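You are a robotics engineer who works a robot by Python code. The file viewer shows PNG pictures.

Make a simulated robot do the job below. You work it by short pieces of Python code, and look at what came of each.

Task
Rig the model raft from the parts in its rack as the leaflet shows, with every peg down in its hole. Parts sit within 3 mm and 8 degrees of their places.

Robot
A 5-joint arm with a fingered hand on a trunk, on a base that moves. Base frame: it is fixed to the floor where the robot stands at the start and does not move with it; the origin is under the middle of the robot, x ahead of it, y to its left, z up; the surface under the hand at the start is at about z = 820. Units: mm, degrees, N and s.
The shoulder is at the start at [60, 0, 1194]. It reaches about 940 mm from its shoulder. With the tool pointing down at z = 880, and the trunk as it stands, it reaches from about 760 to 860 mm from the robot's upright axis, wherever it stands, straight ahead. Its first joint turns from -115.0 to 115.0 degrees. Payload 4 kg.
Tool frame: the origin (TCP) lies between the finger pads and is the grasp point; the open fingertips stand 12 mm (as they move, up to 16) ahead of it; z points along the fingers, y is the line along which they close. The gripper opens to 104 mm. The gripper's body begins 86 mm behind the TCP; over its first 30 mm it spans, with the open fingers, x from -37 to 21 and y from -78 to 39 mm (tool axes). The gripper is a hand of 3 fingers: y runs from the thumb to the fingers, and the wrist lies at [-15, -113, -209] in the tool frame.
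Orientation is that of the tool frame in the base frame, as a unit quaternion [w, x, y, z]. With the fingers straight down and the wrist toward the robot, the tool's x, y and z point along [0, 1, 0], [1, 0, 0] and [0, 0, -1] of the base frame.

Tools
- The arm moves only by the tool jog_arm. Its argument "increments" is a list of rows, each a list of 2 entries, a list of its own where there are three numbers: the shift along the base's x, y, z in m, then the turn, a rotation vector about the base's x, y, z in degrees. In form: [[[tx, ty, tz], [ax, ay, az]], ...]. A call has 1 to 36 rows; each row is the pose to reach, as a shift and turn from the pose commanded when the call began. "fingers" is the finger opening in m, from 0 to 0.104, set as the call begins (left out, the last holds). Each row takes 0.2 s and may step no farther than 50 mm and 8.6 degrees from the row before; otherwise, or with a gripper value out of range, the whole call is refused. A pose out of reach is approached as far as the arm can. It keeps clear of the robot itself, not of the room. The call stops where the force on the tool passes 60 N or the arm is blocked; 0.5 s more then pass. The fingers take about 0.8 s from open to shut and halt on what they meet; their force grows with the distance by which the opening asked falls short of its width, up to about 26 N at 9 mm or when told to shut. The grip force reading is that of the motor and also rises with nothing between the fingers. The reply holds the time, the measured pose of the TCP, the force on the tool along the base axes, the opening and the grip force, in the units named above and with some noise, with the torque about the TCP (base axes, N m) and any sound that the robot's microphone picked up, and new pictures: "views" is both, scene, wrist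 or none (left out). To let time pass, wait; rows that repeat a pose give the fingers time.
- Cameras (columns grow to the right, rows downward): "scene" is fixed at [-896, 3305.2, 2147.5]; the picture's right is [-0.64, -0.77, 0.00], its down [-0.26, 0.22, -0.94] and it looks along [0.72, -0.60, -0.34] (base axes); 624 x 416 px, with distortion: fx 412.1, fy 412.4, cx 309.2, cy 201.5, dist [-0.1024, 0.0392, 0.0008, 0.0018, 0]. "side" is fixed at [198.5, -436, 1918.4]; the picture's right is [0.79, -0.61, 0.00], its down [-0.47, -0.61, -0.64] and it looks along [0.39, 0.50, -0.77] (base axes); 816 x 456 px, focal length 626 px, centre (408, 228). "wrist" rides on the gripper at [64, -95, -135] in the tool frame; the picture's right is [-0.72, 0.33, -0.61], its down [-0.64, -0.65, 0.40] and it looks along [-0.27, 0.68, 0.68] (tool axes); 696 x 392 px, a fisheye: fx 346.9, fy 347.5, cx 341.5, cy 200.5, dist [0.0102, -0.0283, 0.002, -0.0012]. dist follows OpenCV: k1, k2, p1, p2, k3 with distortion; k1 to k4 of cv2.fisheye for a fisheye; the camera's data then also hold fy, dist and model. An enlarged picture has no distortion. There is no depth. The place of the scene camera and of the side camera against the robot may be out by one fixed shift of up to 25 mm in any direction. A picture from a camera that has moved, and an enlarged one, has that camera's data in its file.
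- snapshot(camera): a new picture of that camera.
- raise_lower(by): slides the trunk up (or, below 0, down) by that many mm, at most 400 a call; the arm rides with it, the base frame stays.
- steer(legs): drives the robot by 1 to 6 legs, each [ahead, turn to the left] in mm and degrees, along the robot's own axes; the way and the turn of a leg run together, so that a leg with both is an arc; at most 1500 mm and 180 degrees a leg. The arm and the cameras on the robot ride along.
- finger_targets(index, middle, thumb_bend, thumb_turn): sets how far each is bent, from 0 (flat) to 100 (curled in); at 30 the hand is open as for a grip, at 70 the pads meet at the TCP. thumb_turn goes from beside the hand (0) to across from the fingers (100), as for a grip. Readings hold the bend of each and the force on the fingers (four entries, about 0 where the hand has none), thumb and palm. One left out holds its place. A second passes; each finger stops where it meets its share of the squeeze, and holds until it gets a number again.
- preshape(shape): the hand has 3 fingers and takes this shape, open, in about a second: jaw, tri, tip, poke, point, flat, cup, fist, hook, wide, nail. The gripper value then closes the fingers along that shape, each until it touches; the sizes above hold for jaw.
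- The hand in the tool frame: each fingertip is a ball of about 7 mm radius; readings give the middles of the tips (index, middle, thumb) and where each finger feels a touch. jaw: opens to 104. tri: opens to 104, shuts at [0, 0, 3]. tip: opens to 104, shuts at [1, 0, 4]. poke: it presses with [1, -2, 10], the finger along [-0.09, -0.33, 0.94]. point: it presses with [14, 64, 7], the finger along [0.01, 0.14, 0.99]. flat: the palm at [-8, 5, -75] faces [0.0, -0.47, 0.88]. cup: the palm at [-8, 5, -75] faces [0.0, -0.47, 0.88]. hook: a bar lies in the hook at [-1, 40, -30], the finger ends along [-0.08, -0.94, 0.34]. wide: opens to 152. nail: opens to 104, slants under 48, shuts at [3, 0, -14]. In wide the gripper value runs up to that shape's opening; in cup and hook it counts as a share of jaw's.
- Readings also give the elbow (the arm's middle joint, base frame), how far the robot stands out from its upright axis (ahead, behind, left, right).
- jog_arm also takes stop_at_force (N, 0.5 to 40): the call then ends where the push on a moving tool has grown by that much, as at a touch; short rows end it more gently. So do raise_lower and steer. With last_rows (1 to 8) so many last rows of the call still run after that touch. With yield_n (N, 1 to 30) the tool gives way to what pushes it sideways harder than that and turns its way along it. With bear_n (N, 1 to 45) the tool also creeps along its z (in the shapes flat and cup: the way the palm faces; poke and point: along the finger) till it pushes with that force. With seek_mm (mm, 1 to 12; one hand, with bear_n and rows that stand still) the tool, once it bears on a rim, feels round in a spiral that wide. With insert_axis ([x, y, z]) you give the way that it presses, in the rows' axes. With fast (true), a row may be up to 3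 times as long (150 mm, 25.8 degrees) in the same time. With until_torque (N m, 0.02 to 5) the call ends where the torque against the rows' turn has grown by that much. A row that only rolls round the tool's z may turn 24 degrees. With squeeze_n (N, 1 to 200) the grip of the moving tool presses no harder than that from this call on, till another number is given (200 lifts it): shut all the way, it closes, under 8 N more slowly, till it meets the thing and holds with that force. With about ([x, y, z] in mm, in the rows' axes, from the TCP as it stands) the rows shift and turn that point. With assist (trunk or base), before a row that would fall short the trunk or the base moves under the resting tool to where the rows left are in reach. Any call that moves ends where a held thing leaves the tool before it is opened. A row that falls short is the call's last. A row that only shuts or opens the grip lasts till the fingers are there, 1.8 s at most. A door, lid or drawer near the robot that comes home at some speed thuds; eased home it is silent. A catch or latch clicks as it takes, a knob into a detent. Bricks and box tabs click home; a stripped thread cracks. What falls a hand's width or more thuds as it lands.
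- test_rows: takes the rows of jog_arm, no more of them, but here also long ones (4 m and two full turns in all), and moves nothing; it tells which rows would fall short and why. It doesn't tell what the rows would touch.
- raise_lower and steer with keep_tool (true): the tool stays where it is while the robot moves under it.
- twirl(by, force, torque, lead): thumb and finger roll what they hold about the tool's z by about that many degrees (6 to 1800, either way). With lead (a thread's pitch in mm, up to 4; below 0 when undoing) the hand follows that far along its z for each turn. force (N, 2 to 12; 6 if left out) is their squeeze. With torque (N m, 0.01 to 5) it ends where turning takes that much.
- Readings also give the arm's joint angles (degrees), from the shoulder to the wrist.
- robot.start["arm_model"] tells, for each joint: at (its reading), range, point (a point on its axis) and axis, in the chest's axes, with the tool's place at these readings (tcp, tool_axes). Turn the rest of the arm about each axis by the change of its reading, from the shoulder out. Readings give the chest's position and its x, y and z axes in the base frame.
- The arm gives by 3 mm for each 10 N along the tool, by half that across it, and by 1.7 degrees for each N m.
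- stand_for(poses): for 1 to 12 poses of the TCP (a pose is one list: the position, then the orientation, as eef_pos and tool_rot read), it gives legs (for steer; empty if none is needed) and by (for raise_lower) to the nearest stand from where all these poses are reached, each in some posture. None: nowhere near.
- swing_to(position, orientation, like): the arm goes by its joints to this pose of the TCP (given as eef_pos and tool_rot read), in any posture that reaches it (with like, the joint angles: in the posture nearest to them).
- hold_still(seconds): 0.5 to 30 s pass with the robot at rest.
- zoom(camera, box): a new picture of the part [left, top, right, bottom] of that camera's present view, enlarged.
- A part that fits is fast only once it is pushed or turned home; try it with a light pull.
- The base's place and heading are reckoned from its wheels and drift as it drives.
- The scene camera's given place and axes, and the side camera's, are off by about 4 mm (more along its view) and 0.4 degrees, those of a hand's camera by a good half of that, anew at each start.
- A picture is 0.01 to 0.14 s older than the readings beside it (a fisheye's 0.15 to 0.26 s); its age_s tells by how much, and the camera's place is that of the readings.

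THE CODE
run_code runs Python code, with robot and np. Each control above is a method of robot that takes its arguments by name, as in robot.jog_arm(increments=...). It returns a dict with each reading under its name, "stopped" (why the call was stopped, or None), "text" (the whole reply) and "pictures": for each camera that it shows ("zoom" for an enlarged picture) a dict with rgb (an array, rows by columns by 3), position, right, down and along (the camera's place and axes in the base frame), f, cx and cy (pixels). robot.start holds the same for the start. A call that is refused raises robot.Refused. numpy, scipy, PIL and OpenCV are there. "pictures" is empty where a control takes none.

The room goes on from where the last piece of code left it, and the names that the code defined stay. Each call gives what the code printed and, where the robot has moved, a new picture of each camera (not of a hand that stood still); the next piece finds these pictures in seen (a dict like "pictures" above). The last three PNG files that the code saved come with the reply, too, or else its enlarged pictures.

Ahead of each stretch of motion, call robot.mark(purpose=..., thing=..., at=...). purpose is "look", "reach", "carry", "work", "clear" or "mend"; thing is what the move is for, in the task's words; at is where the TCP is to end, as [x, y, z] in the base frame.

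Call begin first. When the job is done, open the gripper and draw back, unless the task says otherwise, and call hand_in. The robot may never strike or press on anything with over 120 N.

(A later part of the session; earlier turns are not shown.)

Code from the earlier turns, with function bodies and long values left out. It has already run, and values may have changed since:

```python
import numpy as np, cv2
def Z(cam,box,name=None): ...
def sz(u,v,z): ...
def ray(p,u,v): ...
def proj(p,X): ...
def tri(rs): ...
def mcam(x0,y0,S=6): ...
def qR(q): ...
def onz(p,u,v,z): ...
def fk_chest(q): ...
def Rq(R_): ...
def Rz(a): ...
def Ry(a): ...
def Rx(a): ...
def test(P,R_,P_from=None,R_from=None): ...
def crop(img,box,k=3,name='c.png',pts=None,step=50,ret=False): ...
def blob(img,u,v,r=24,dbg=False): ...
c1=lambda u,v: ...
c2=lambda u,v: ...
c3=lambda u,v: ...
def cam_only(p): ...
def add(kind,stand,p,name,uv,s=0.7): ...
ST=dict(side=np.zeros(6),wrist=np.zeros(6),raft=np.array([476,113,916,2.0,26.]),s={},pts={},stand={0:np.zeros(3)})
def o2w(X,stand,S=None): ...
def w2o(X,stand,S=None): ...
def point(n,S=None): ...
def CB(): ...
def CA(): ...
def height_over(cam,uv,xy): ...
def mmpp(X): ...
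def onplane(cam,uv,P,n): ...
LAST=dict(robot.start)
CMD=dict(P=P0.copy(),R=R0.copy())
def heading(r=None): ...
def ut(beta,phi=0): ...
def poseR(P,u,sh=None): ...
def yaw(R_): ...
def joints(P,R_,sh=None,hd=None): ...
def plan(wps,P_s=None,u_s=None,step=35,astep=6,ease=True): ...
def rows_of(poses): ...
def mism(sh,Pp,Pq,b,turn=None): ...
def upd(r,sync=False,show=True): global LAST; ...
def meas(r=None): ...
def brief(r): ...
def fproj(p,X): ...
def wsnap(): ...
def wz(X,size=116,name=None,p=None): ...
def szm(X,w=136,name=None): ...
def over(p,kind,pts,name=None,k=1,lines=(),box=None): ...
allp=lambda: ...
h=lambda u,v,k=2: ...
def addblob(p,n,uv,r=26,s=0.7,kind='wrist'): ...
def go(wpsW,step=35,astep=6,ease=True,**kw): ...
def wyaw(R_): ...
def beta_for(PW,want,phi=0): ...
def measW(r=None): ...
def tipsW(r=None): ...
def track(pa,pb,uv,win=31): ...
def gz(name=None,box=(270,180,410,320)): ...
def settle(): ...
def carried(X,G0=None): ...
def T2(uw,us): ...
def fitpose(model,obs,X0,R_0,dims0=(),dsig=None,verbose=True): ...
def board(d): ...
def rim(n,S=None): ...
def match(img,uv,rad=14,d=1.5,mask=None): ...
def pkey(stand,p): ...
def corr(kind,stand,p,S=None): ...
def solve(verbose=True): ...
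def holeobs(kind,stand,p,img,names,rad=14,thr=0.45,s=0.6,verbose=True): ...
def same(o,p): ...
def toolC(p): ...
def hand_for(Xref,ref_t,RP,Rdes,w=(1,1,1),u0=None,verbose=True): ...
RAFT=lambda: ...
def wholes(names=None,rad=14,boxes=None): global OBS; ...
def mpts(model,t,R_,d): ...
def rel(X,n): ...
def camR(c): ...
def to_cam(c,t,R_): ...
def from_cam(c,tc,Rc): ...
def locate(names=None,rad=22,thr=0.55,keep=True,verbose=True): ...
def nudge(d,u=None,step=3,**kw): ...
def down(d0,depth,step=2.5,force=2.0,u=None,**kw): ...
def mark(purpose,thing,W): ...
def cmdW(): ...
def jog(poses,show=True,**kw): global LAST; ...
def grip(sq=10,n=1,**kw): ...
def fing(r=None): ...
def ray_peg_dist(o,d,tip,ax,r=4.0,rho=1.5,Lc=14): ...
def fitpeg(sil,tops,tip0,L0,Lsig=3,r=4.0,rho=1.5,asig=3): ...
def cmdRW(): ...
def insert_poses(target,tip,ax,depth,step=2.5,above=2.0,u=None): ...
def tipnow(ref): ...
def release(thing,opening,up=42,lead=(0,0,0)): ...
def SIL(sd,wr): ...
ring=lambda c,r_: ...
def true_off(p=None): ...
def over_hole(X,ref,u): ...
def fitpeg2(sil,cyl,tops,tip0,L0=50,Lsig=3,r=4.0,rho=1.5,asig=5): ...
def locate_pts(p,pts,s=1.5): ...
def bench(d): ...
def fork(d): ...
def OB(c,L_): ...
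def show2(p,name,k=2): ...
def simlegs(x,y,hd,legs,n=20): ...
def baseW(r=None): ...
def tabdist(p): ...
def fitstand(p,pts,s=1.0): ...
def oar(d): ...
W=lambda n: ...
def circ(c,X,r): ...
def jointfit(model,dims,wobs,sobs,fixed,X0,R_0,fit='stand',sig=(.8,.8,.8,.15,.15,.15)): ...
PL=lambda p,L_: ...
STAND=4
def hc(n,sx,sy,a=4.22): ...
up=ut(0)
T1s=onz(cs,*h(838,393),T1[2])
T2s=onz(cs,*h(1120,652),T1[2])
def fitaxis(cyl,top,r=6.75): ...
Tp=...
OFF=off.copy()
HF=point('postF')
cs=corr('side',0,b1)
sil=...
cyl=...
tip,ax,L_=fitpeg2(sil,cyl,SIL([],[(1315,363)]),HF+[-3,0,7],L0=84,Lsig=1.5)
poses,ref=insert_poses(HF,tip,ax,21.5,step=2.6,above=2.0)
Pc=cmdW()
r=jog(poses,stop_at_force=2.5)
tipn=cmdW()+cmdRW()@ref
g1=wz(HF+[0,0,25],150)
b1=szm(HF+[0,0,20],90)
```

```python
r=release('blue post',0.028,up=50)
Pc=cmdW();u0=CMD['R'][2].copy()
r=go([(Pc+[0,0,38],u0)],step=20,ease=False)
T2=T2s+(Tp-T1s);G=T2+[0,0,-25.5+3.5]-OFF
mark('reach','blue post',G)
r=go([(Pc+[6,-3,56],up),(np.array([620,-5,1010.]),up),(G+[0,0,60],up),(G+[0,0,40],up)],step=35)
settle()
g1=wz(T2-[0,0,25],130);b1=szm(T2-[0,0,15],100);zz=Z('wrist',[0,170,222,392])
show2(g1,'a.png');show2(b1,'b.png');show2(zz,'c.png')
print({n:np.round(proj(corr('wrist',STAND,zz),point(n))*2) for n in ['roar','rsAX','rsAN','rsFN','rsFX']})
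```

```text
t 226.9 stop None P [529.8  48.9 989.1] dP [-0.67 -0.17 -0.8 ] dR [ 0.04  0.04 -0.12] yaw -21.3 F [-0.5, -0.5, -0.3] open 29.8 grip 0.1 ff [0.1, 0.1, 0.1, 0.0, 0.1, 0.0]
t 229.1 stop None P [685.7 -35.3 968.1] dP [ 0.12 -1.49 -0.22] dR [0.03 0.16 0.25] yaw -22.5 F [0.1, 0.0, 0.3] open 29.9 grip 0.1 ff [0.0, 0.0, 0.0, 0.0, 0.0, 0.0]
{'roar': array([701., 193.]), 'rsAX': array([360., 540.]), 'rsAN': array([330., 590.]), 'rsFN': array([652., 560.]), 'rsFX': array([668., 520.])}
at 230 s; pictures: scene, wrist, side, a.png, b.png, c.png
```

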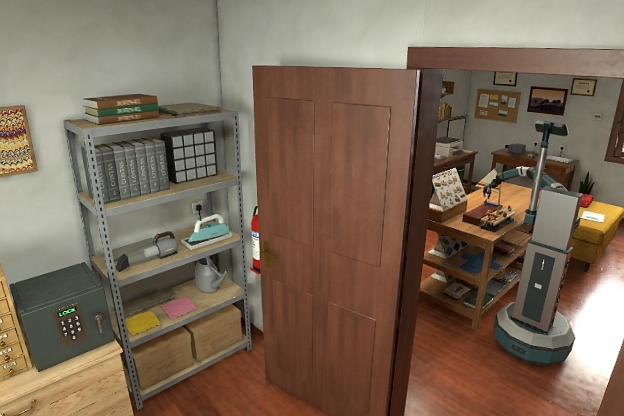

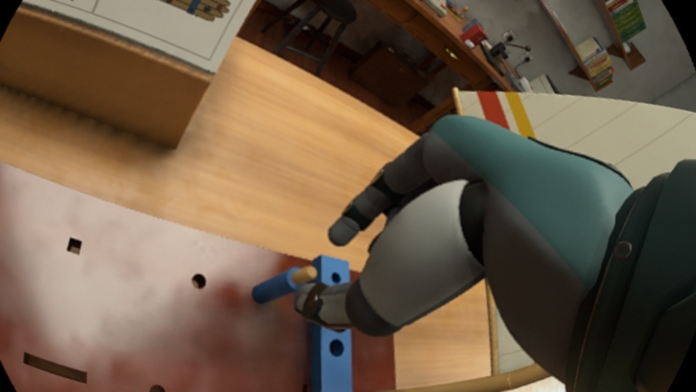

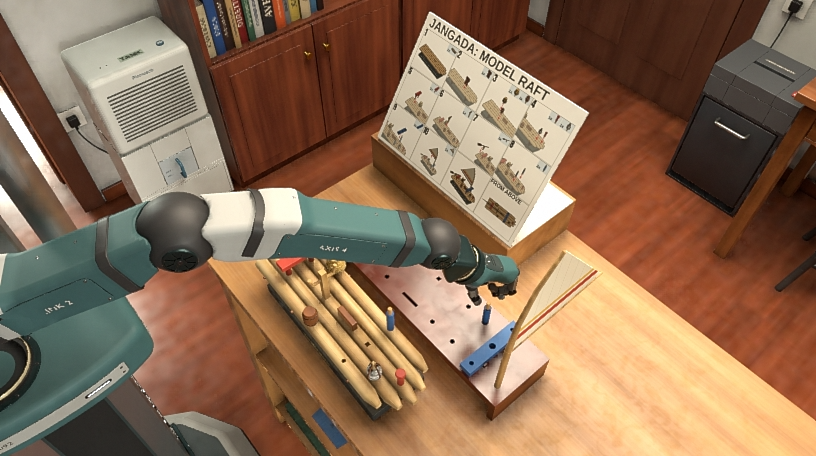

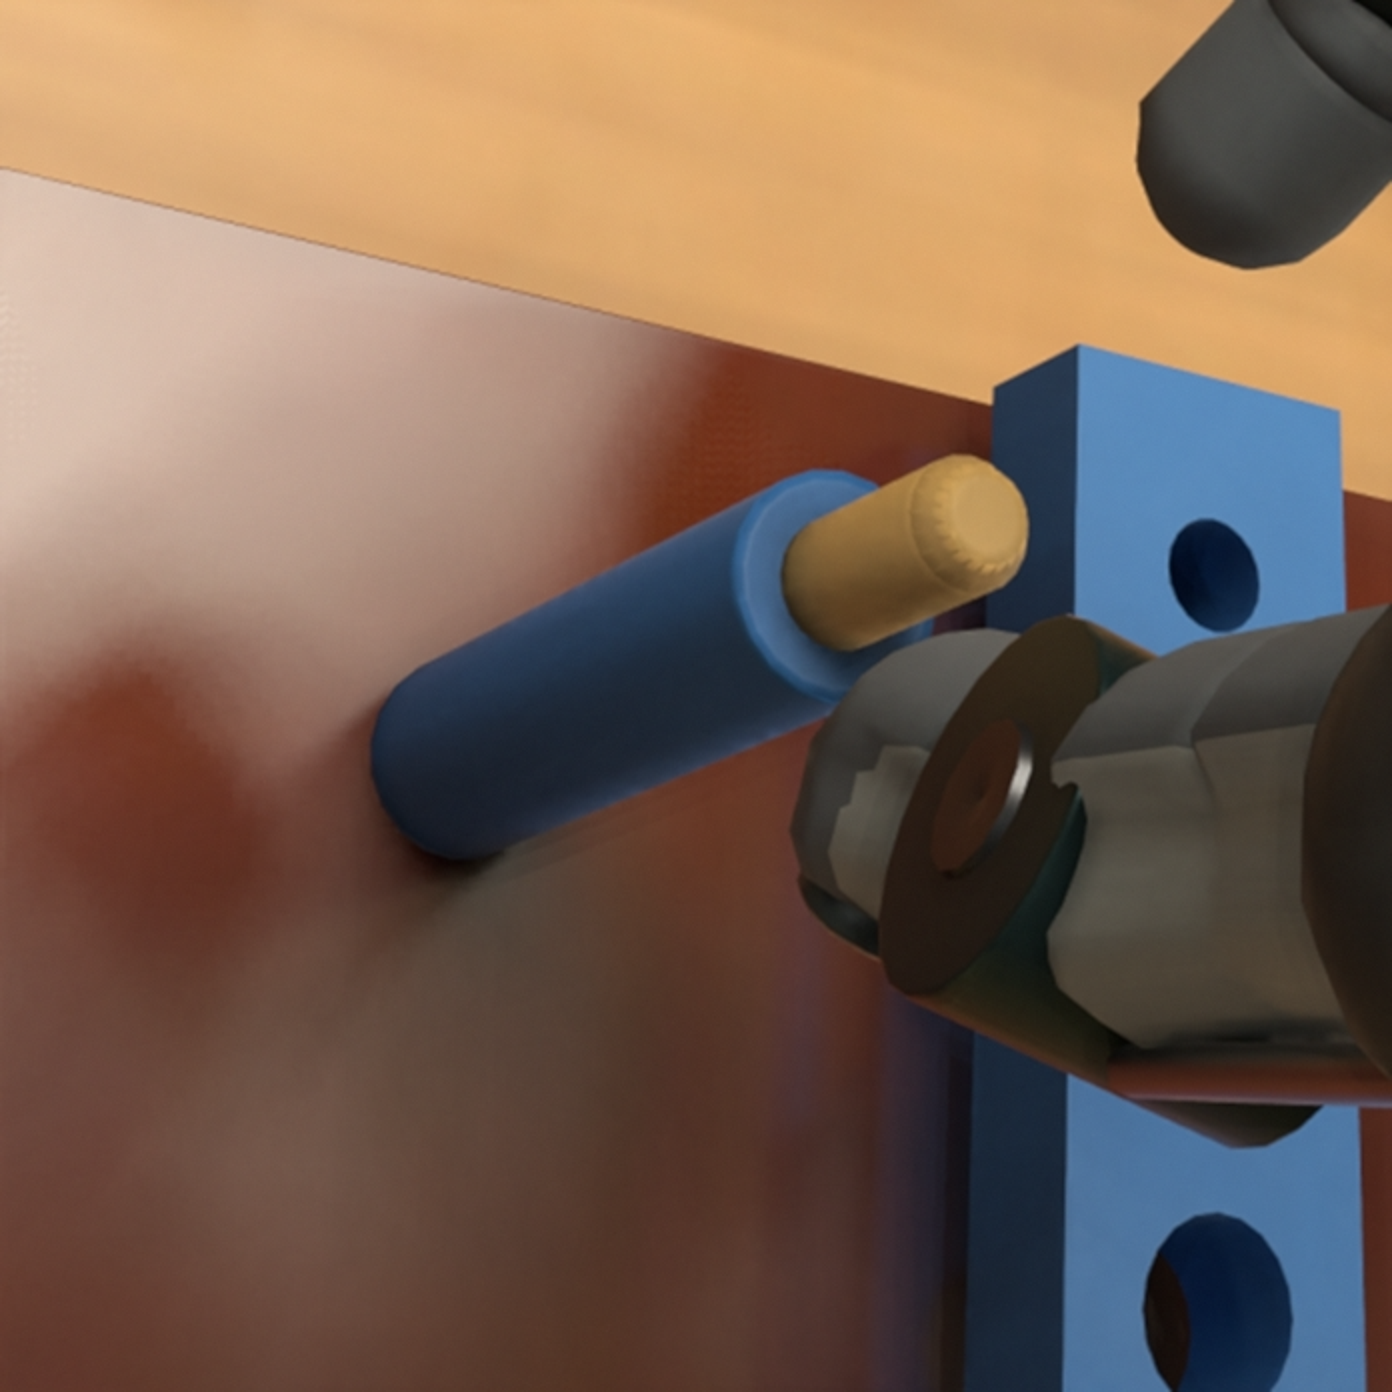

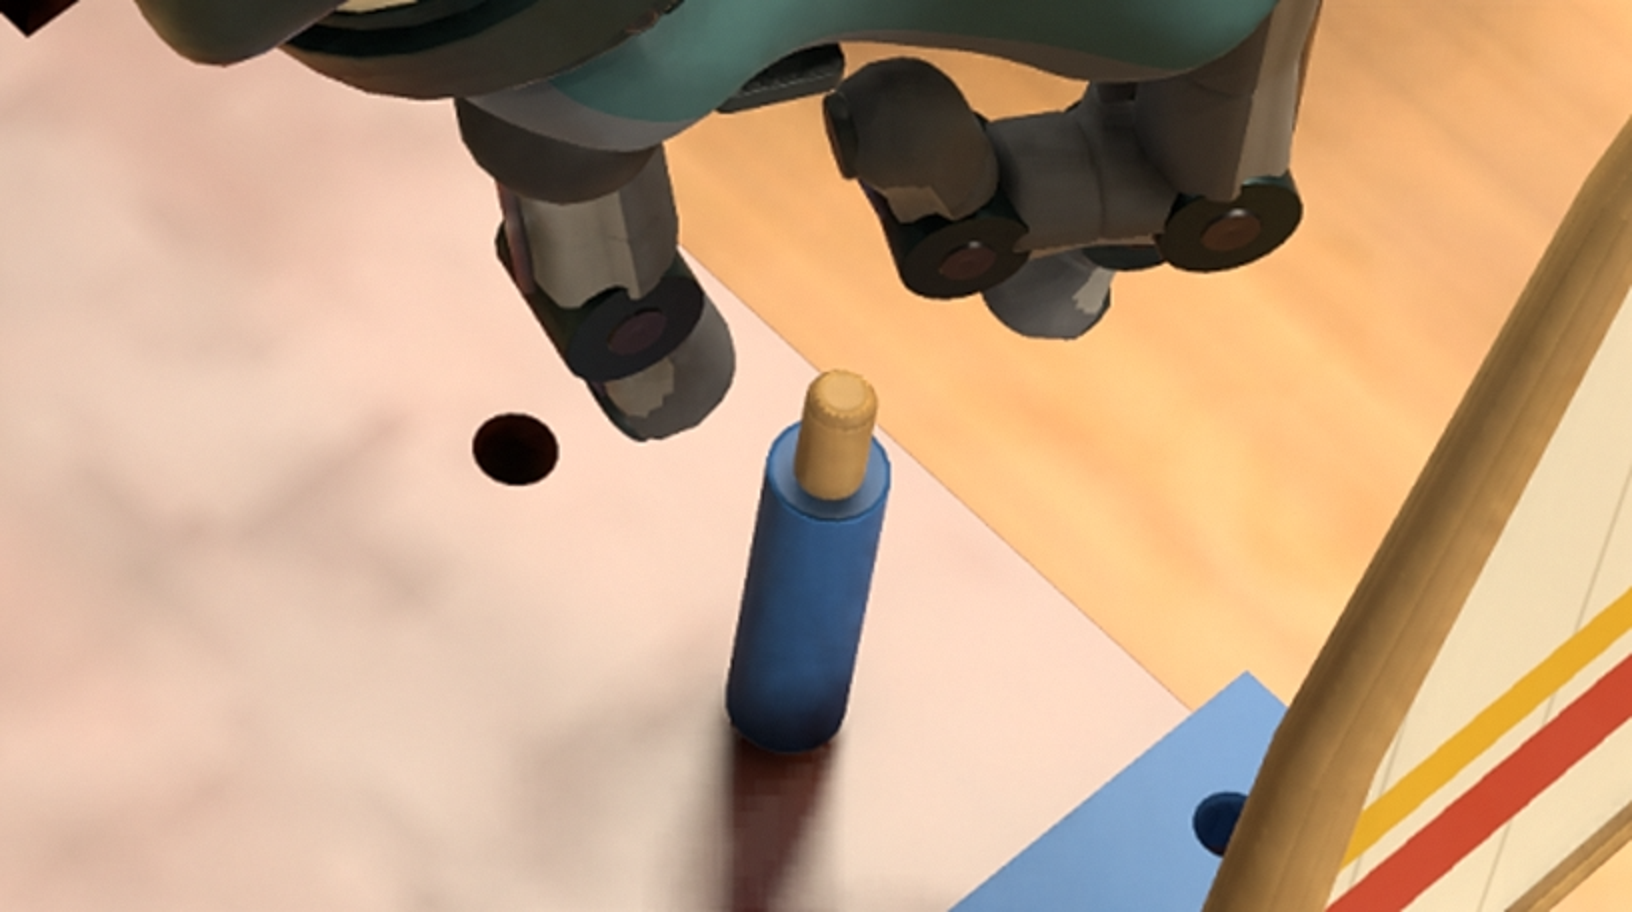

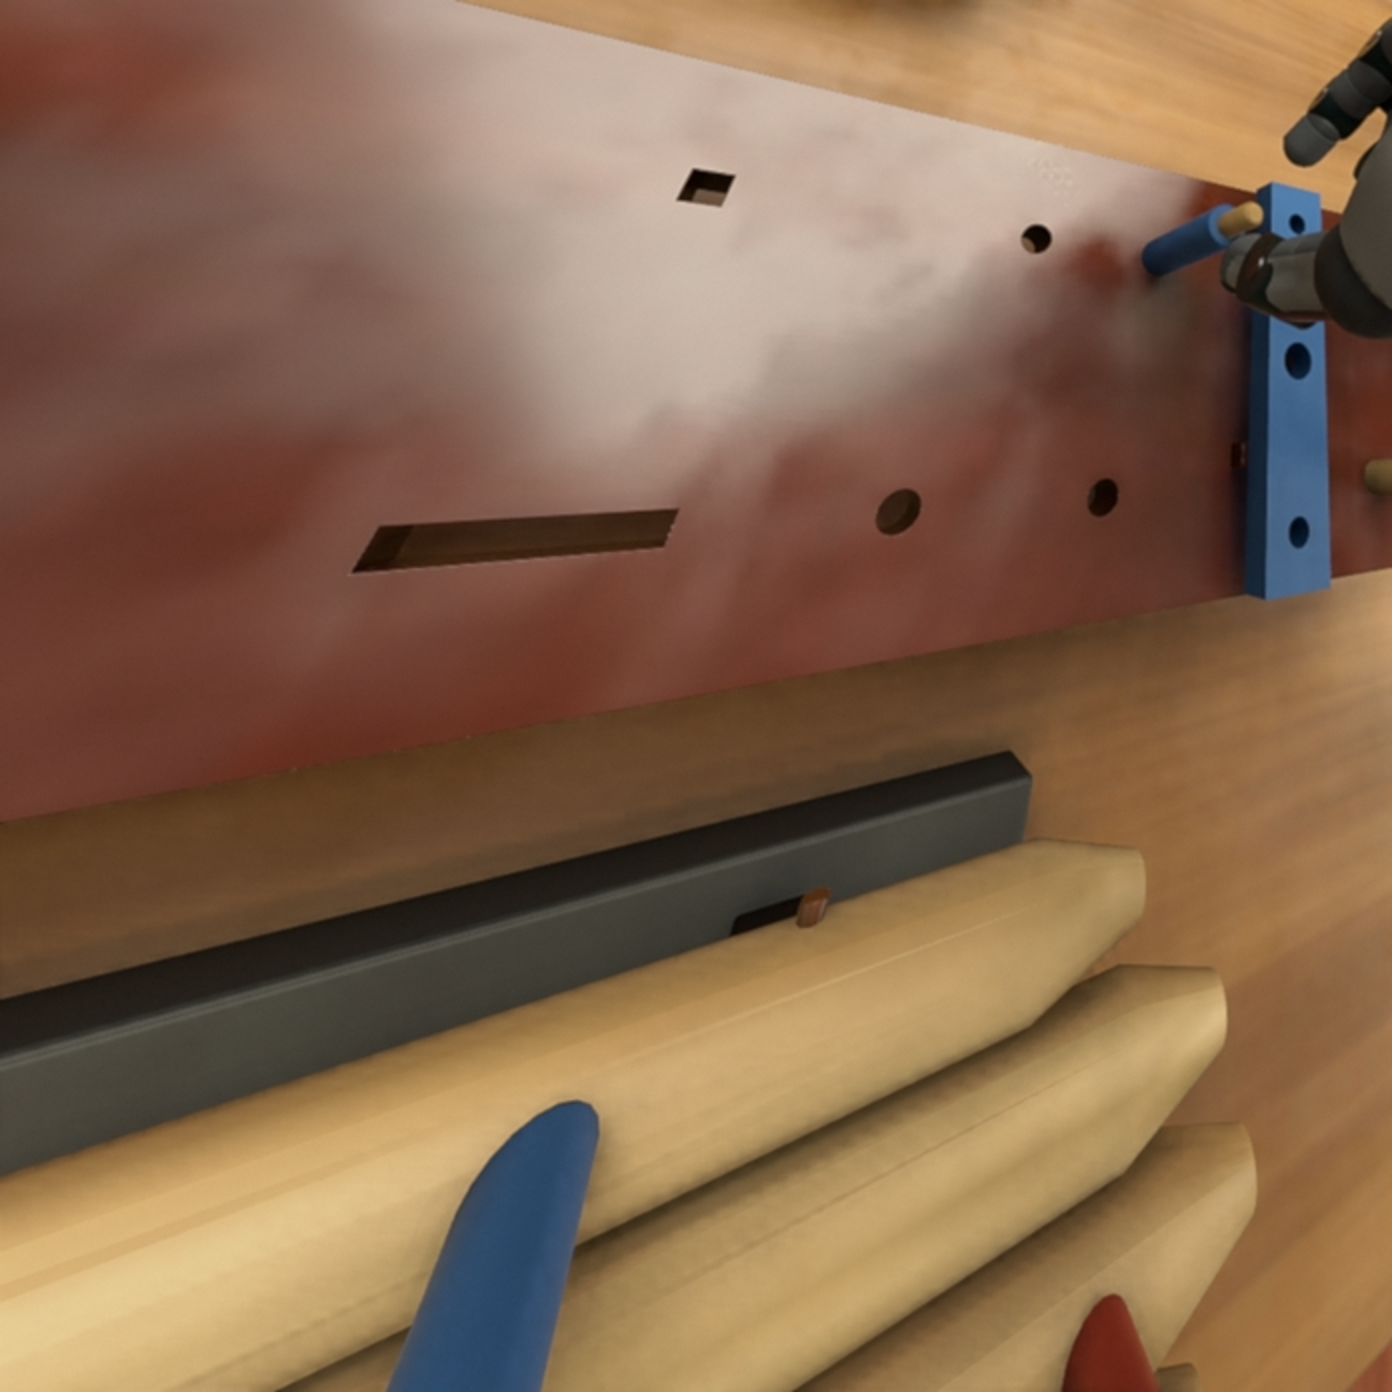

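```python
cs=corr('side',0,b1)
ST['pts']['rp1']=onz(cs,*h(515,449),884.3)
locate_pts(zz,[('roar',h(706,188)),('rsAX',h(379,526)),('rsAN',h(352,573)),('rsFN',h(663,546)),('rsFX',h(680,508)),('rp1',h(1036,239))],s=1.0)
cw=corr('wrist',STAND,g1);off=true_off(g1)[0];print(off)
Tp,axp=fitaxis(SIL([(766,475),(727,700),(889,480),(846,715)],[(750,498),(410,673),(820,712),(500,847)]),SIL([(843,390)],[(985,510)]))
TH_obs=[(cw,n,h(*uv),1) for n,uv in[('tax',(1080,344)),('bax',(995,387)),('tfx',(1340,411)),('hx',(1214,575)),('hm',(1218,1316))]]+[(corr('wrist',STAND,zz),n,h(*uv),1) for n,uv in[('tan',(1265,599)),('tfn',(1331,586)),('ban',(1246,592)),('hn',(1299,532))]]+[(cs,'tax',h(1247,670),1)]
OFF=off.copy();Rt=cmdRW()
Gc=Tp-axp*25.5-Rt@[0.8,-1.0,3.4]-OFF
r=go([(Gc+[0,0,20],up),(Gc,up)],step=8,ease=False,stop_at_force=2.0)
if not r['stopped']:
    r=grip(9);settle();print(LAST['fingertips'],LAST['touch'])
g1=wz(T2-[0,0,30],130);b1=szm(point('thM'),110)
show2(g1,'a.png');show2(b1,'b.png')
```

```text
corr [-1.46  0.42  1.17  0.07  0.2  -0.07] rms 0.82
[ 0.24 -1.62  0.95]
top [686.59 -39.7  950.81] lean [-0.    0.48] r 6.803383517892674 rms 0.27
t 231.6 stop None P [686.6 -35.  925.9] dP [ 1.21  0.11 -1.86] dR [0.03 0.16 0.09] yaw -22.7 F [-0.6, 0.6, 0.3] open 29.9 grip 0.0 ff [0.1, 0.0, 0.1, 0.0, 0.1, 0.1]
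t 232.9 stop None P [686.6 -35.1 926.4] dP [ 1.21  0.01 -1.36] dR [-0.06  0.1   0.09] yaw -22.7 F [-0.1, -0.5, 0.4] open 12.6 grip 8.9 ff [6.2, 0.0, 0.1, 0.0, 6.2, 0.0]
[[0.4, 11.2, 5.0], [-8.5, -3.2, -53.0], [0.2, -12.7, 2.0]] [[1.3, 5.8, 3.7], None, [0.5, -7.6, 2.0]]
at 233 s; pictures: scene, wrist, side, a.png, b.png
```

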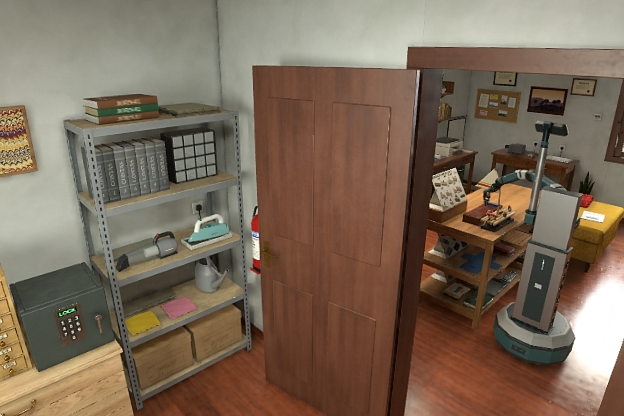

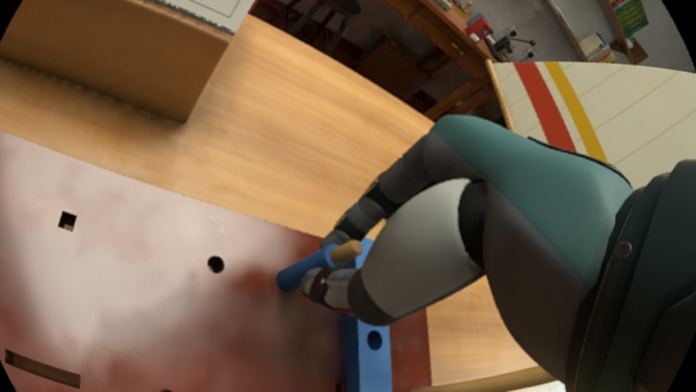

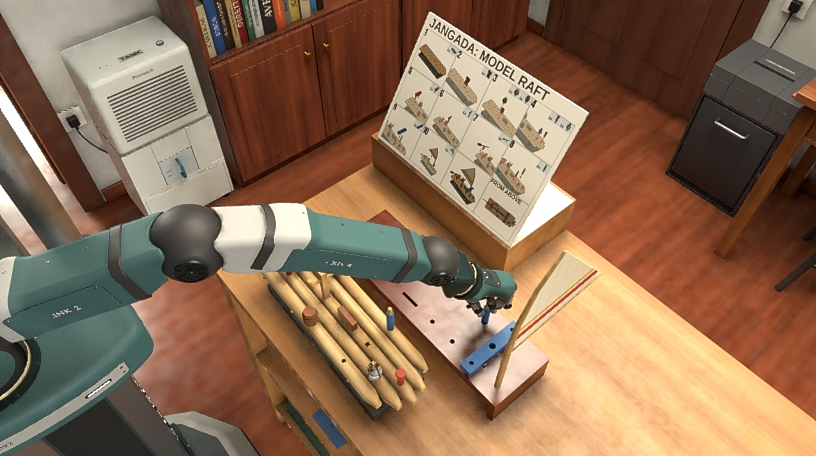

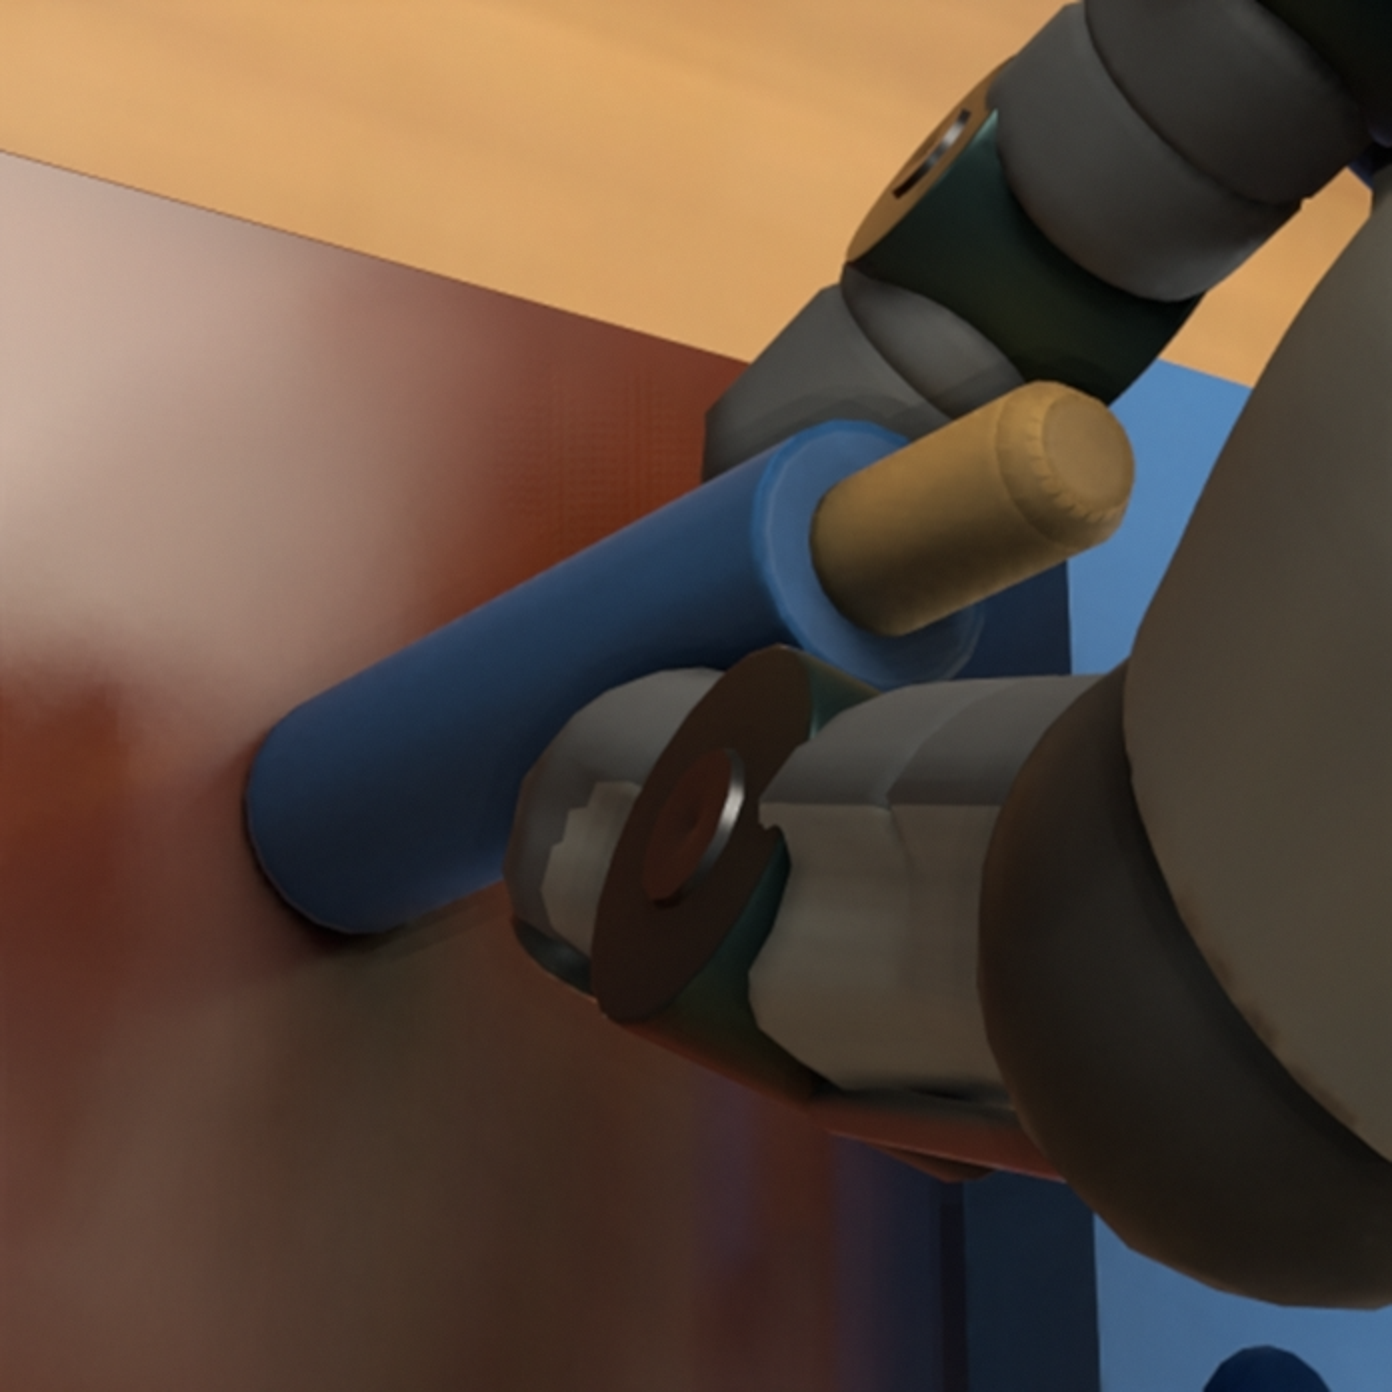

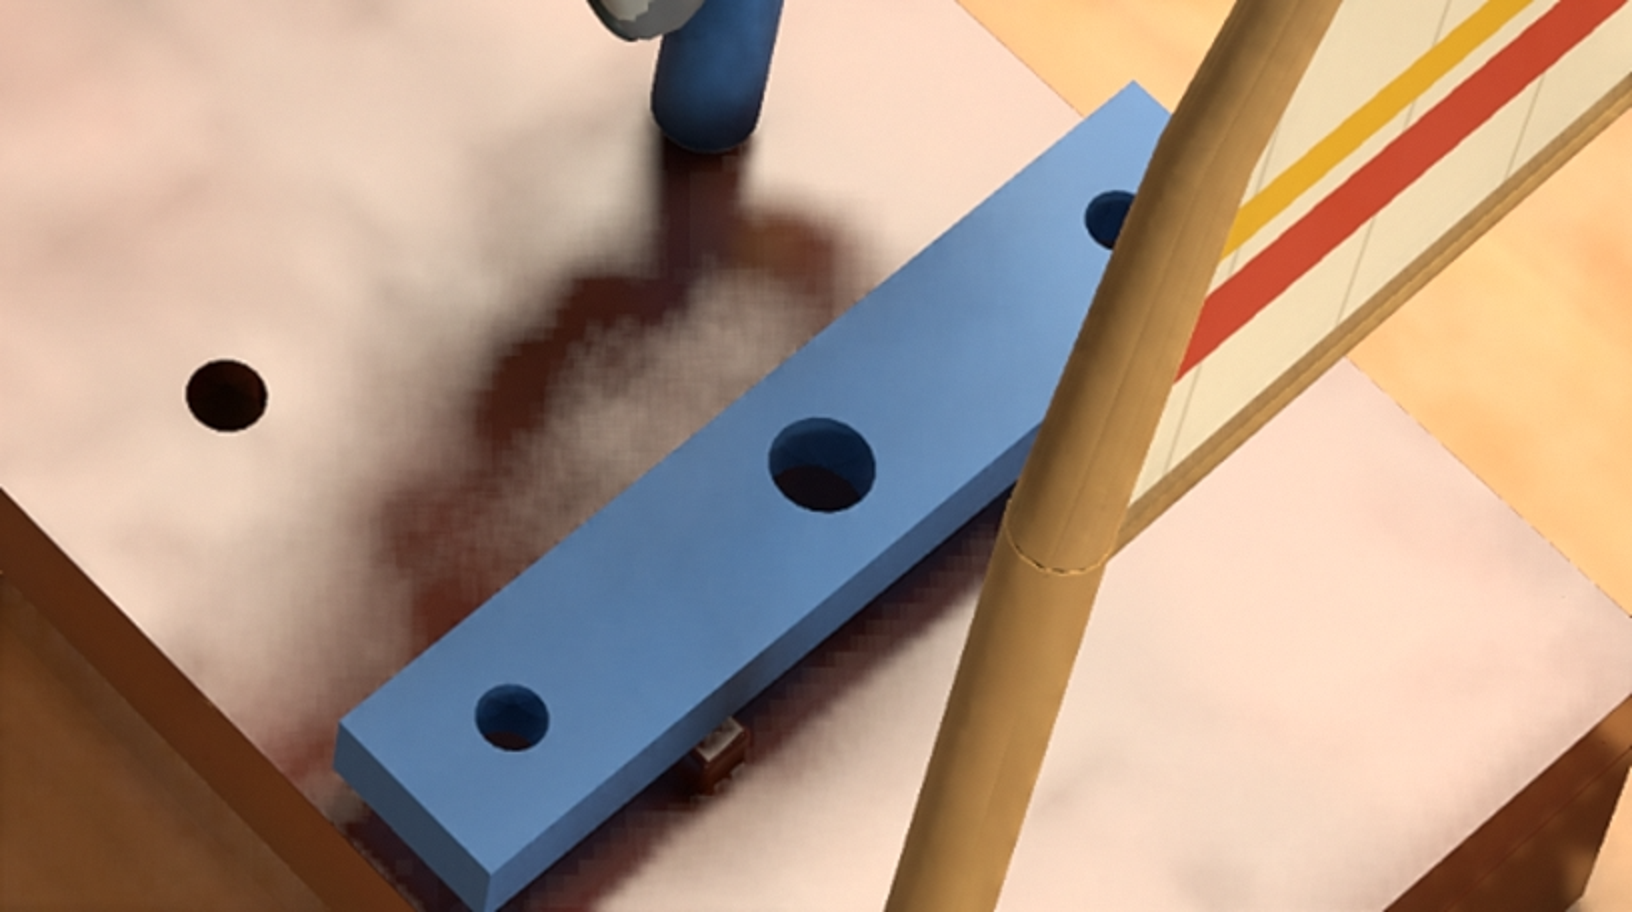

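```python
cs=corr('side',0,b1)
TH_obs+=[(cs,n,h(*uv),1) for n,uv in[('tax',(1134,80)),('tan',(340,723)),('tfn',(491,876)),('ban',(333,765)),('hn',(512,717)),('hm',(822,465))]]
HN=point('postN')
mark('carry','blue post',HN+[0,0,43])
Pc=cmdW()
r=go([(Pc+[0,0,24],up)],step=6,ease=False,stop_at_force=4)
if not r['stopped']:
    ref=np.array([1.0,-3.0,61.6]);Ph,uh=hand_for(HN+[0,0,9],ref,np.diag([1,-1,-1.]),Rz(66),w=(1,1,0))
    Ph=Ph-[-1.0,-1.8,1.0]
    r=go([(Pc+[0,0,52],up),(np.array([600,-15,1018.]),up),(np.array([500,16,1018.]),up),(Ph+[0,0,20],up),(Ph,up)],step=32)
    settle();print(LAST['fingertips'],LAST['touch'])
g1=wz(HN+[0,0,35],150);b1=szm(HN+[0,0,30],90)
show2(g1,'a.png');show2(b1,'b.png')
```

```text
t 234.9 stop None P [685.9 -34.8 950.4] dP [ 0.51  0.31 -1.36] dR [-0.06  0.1   0.09] yaw -22.7 F [-0.7, 0.0, -0.6] open 11.7 grip 8.6 ff [7.5, 0.0, 0.0, 0.0, 7.4, 0.0]
hand [427.48  40.81 978.83] u [ 0.  0. -1.] left [ 0.    0.   -2.22]
t 237.9 stop None P [428.   46.3 977. ] dP [ 1.37  0.25 -0.83] dR [0.13 0.22 0.05] yaw -25.7 F [0.4, -0.9, -1.0] open 11.7 grip 9.0 ff [7.3, 0.0, 0.0, 0.0, 7.3, 0.0]
[[0.4, 11.2, 5.0], [-9.4, -3.3, -58.4], [0.2, -12.7, 2.0]] [[1.0, 6.4, 4.0], None, [0.5, -8.3, 1.6]]
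at 238 s; pictures: scene, wrist, side, a.png, b.png
```

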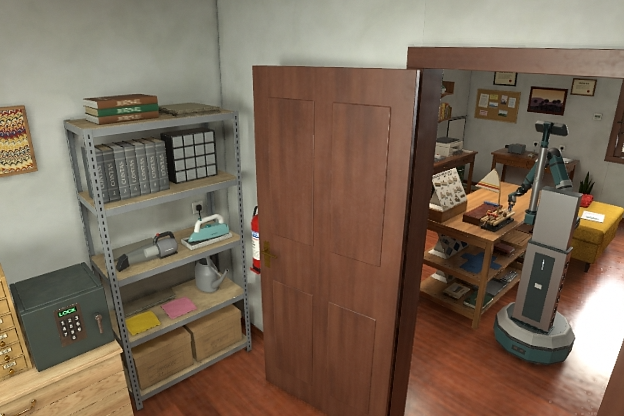

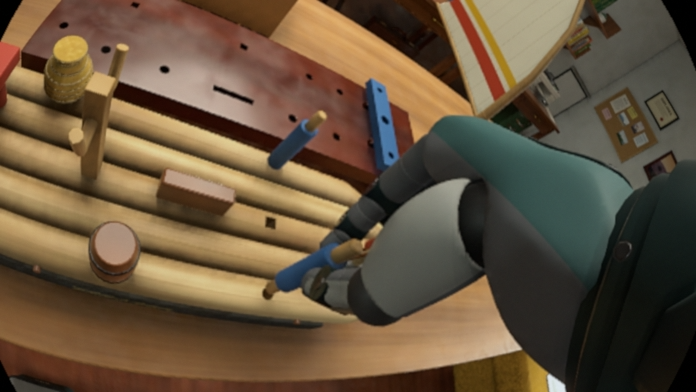

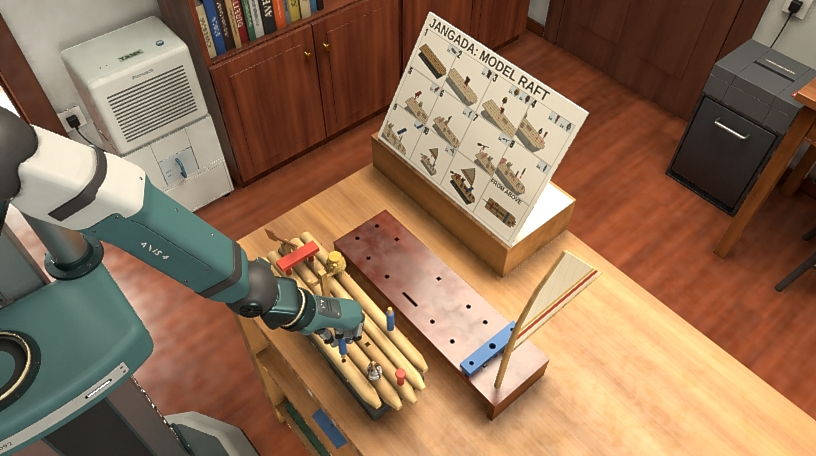

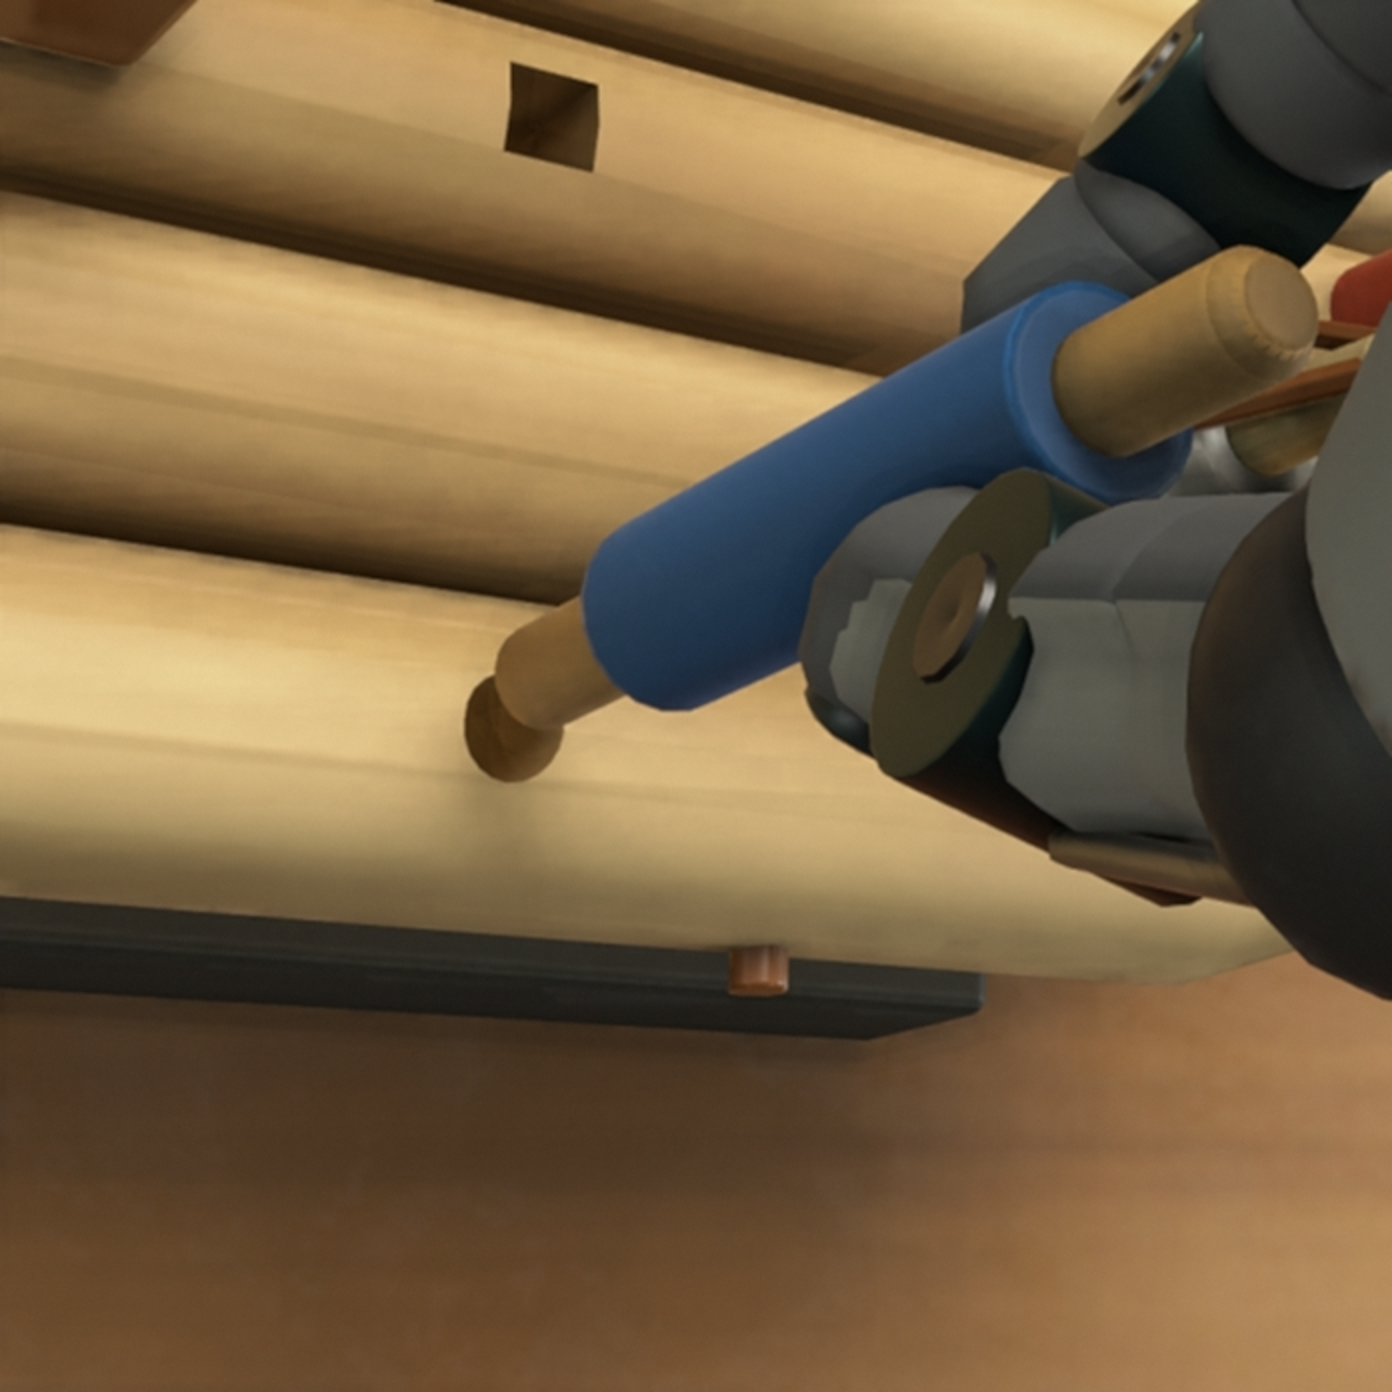

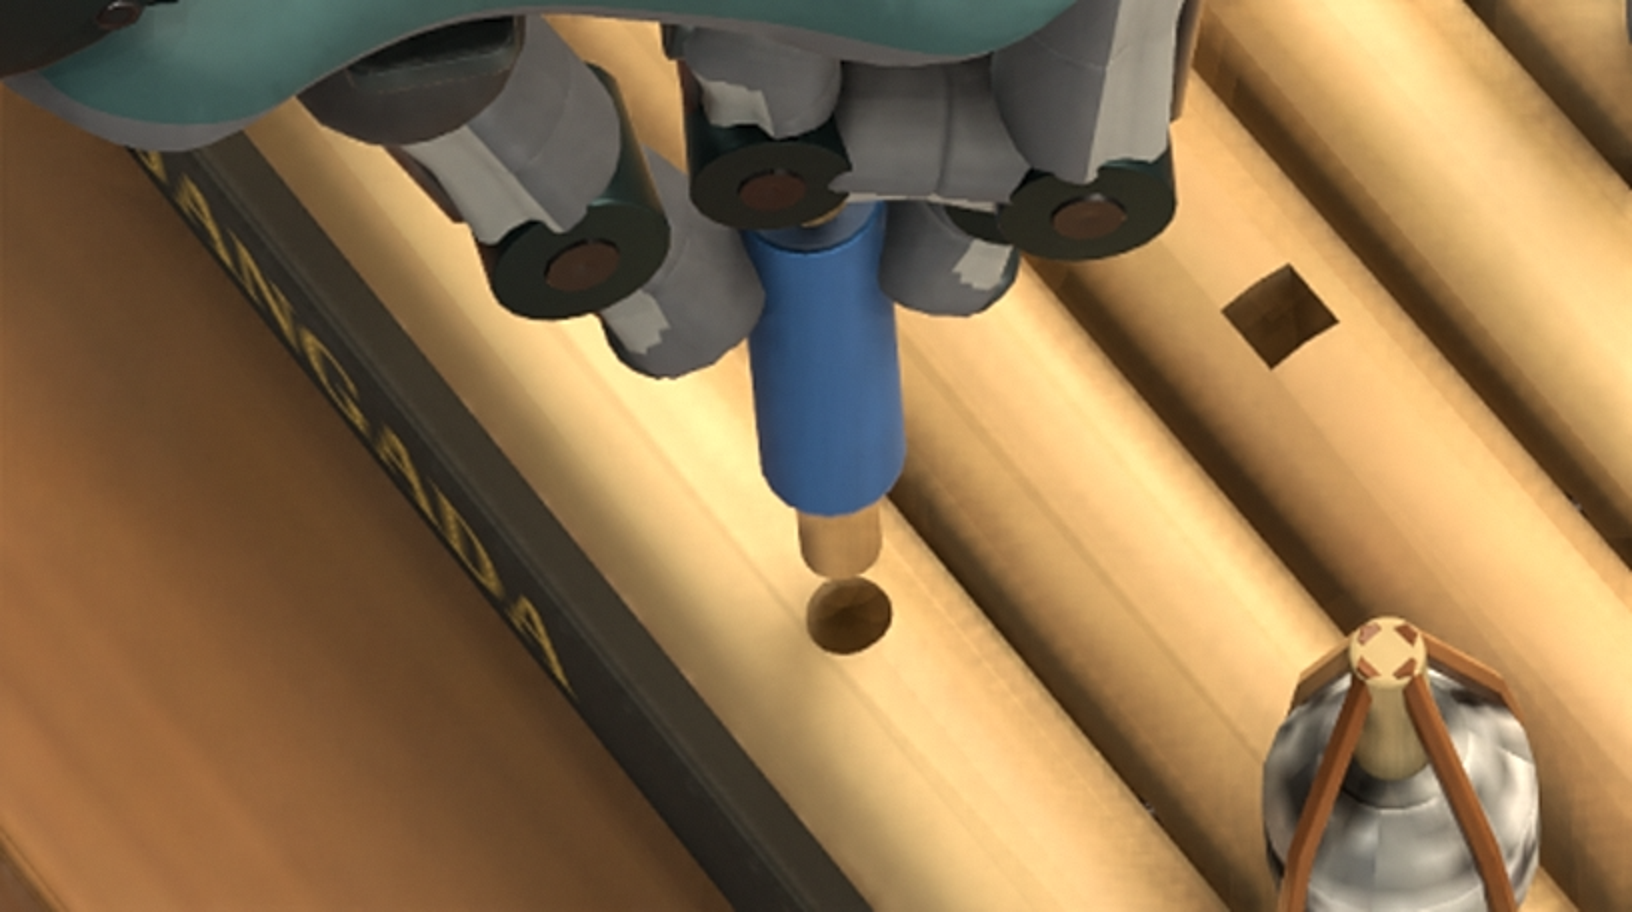

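```python
cs=corr('side',0,b1)
print('hole in side',onz(cs,*h(849,616),HN[2]-.35)-HN)
cw=locate_pts(g1,[(HN-[0,0,.35],h(514,727)),(hc('mast',1,1),h(511,62)),(hc('mast',1,-1),h(600,85)),(hc('mast',-1,-1),h(594,172)),(hc('mast',-1,1),h(504,151))],s=.7)
sil=SIL([(797,520),(799,545),(812,568),(842,578),(872,565),(882,540),(881,515)],[(570,602),(525,626),(503,647),(496,675),(510,710),(545,728),(600,707)])
cyl=[(6.85,.2,SIL([(752,380),(761,465),(896,330),(905,450),(887,215)],[(620,531),(1015,310),(700,706),(790,665)])),(4,.1,SIL([],[(1085,328),(1220,256),(1145,449),(1265,389)]))]
tip,ax,L_=fitpeg2(sil,cyl,SIL([],[(1277,303)]),HN+[0,0,9],L0=85,Lsig=.7)
print(tip-HN,true_off(g1))
if np.linalg.norm(tip[:2]-HN[:2])<5 and abs(L_-85)<1.2:
    poses,ref=insert_poses(HN,tip,ax,21.5,step=2.6,above=2.0)
    r=jog(poses,stop_at_force=2.5)
    tipn=cmdW()+cmdRW()@ref;print('tip by cmd',tipn-HN)
    settle();print(LAST['fingertips'],LAST['touch'])
    g2=wz(HN+[0,0,25],150);b2=szm(HN+[0,0,20],90)
    show2(g2,'a.png');show2(b2,'b.png')
```

```text
hole in side [-0.01 -0.1  -0.35]
corr [-0.8   0.1   0.1   0.02  0.09  0.  ] rms 0.43
tip [426.81  45.51 916.29] lean deg [ 1.64 -1.01] L 84.9 radii [6.83 3.94] rms 0.41 sd [0.04 0.05 0.12] [0.09 0.13]
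[1.58 2.48 8.06] (array([ 0.46, -1.41,  0.67]), array([ 1.48,  0.24, -0.63]))
t 241.3 stop None P [424.1  44.7 949.2] dP [0.81 0.04 0.87] dR [-0.08  0.14  0.  ] yaw -25.8 F [-0.6, -0.1, 1.6] open 11.2 grip 5.8 ff [3.5, 0.1, 0.1, 0.0, 3.1, 0.0]
tip by cmd [  0.    0.  -21.5]
[[0.4, 11.2, 5.0], [-8.6, -2.0, -57.0], [1.6, -14.4, 2.9]] [[2.2, 6.1, 3.8], None, [1.5, -6.8, 3.3]]
at 242 s; pictures: scene, wrist, side, a.png, b.png
```

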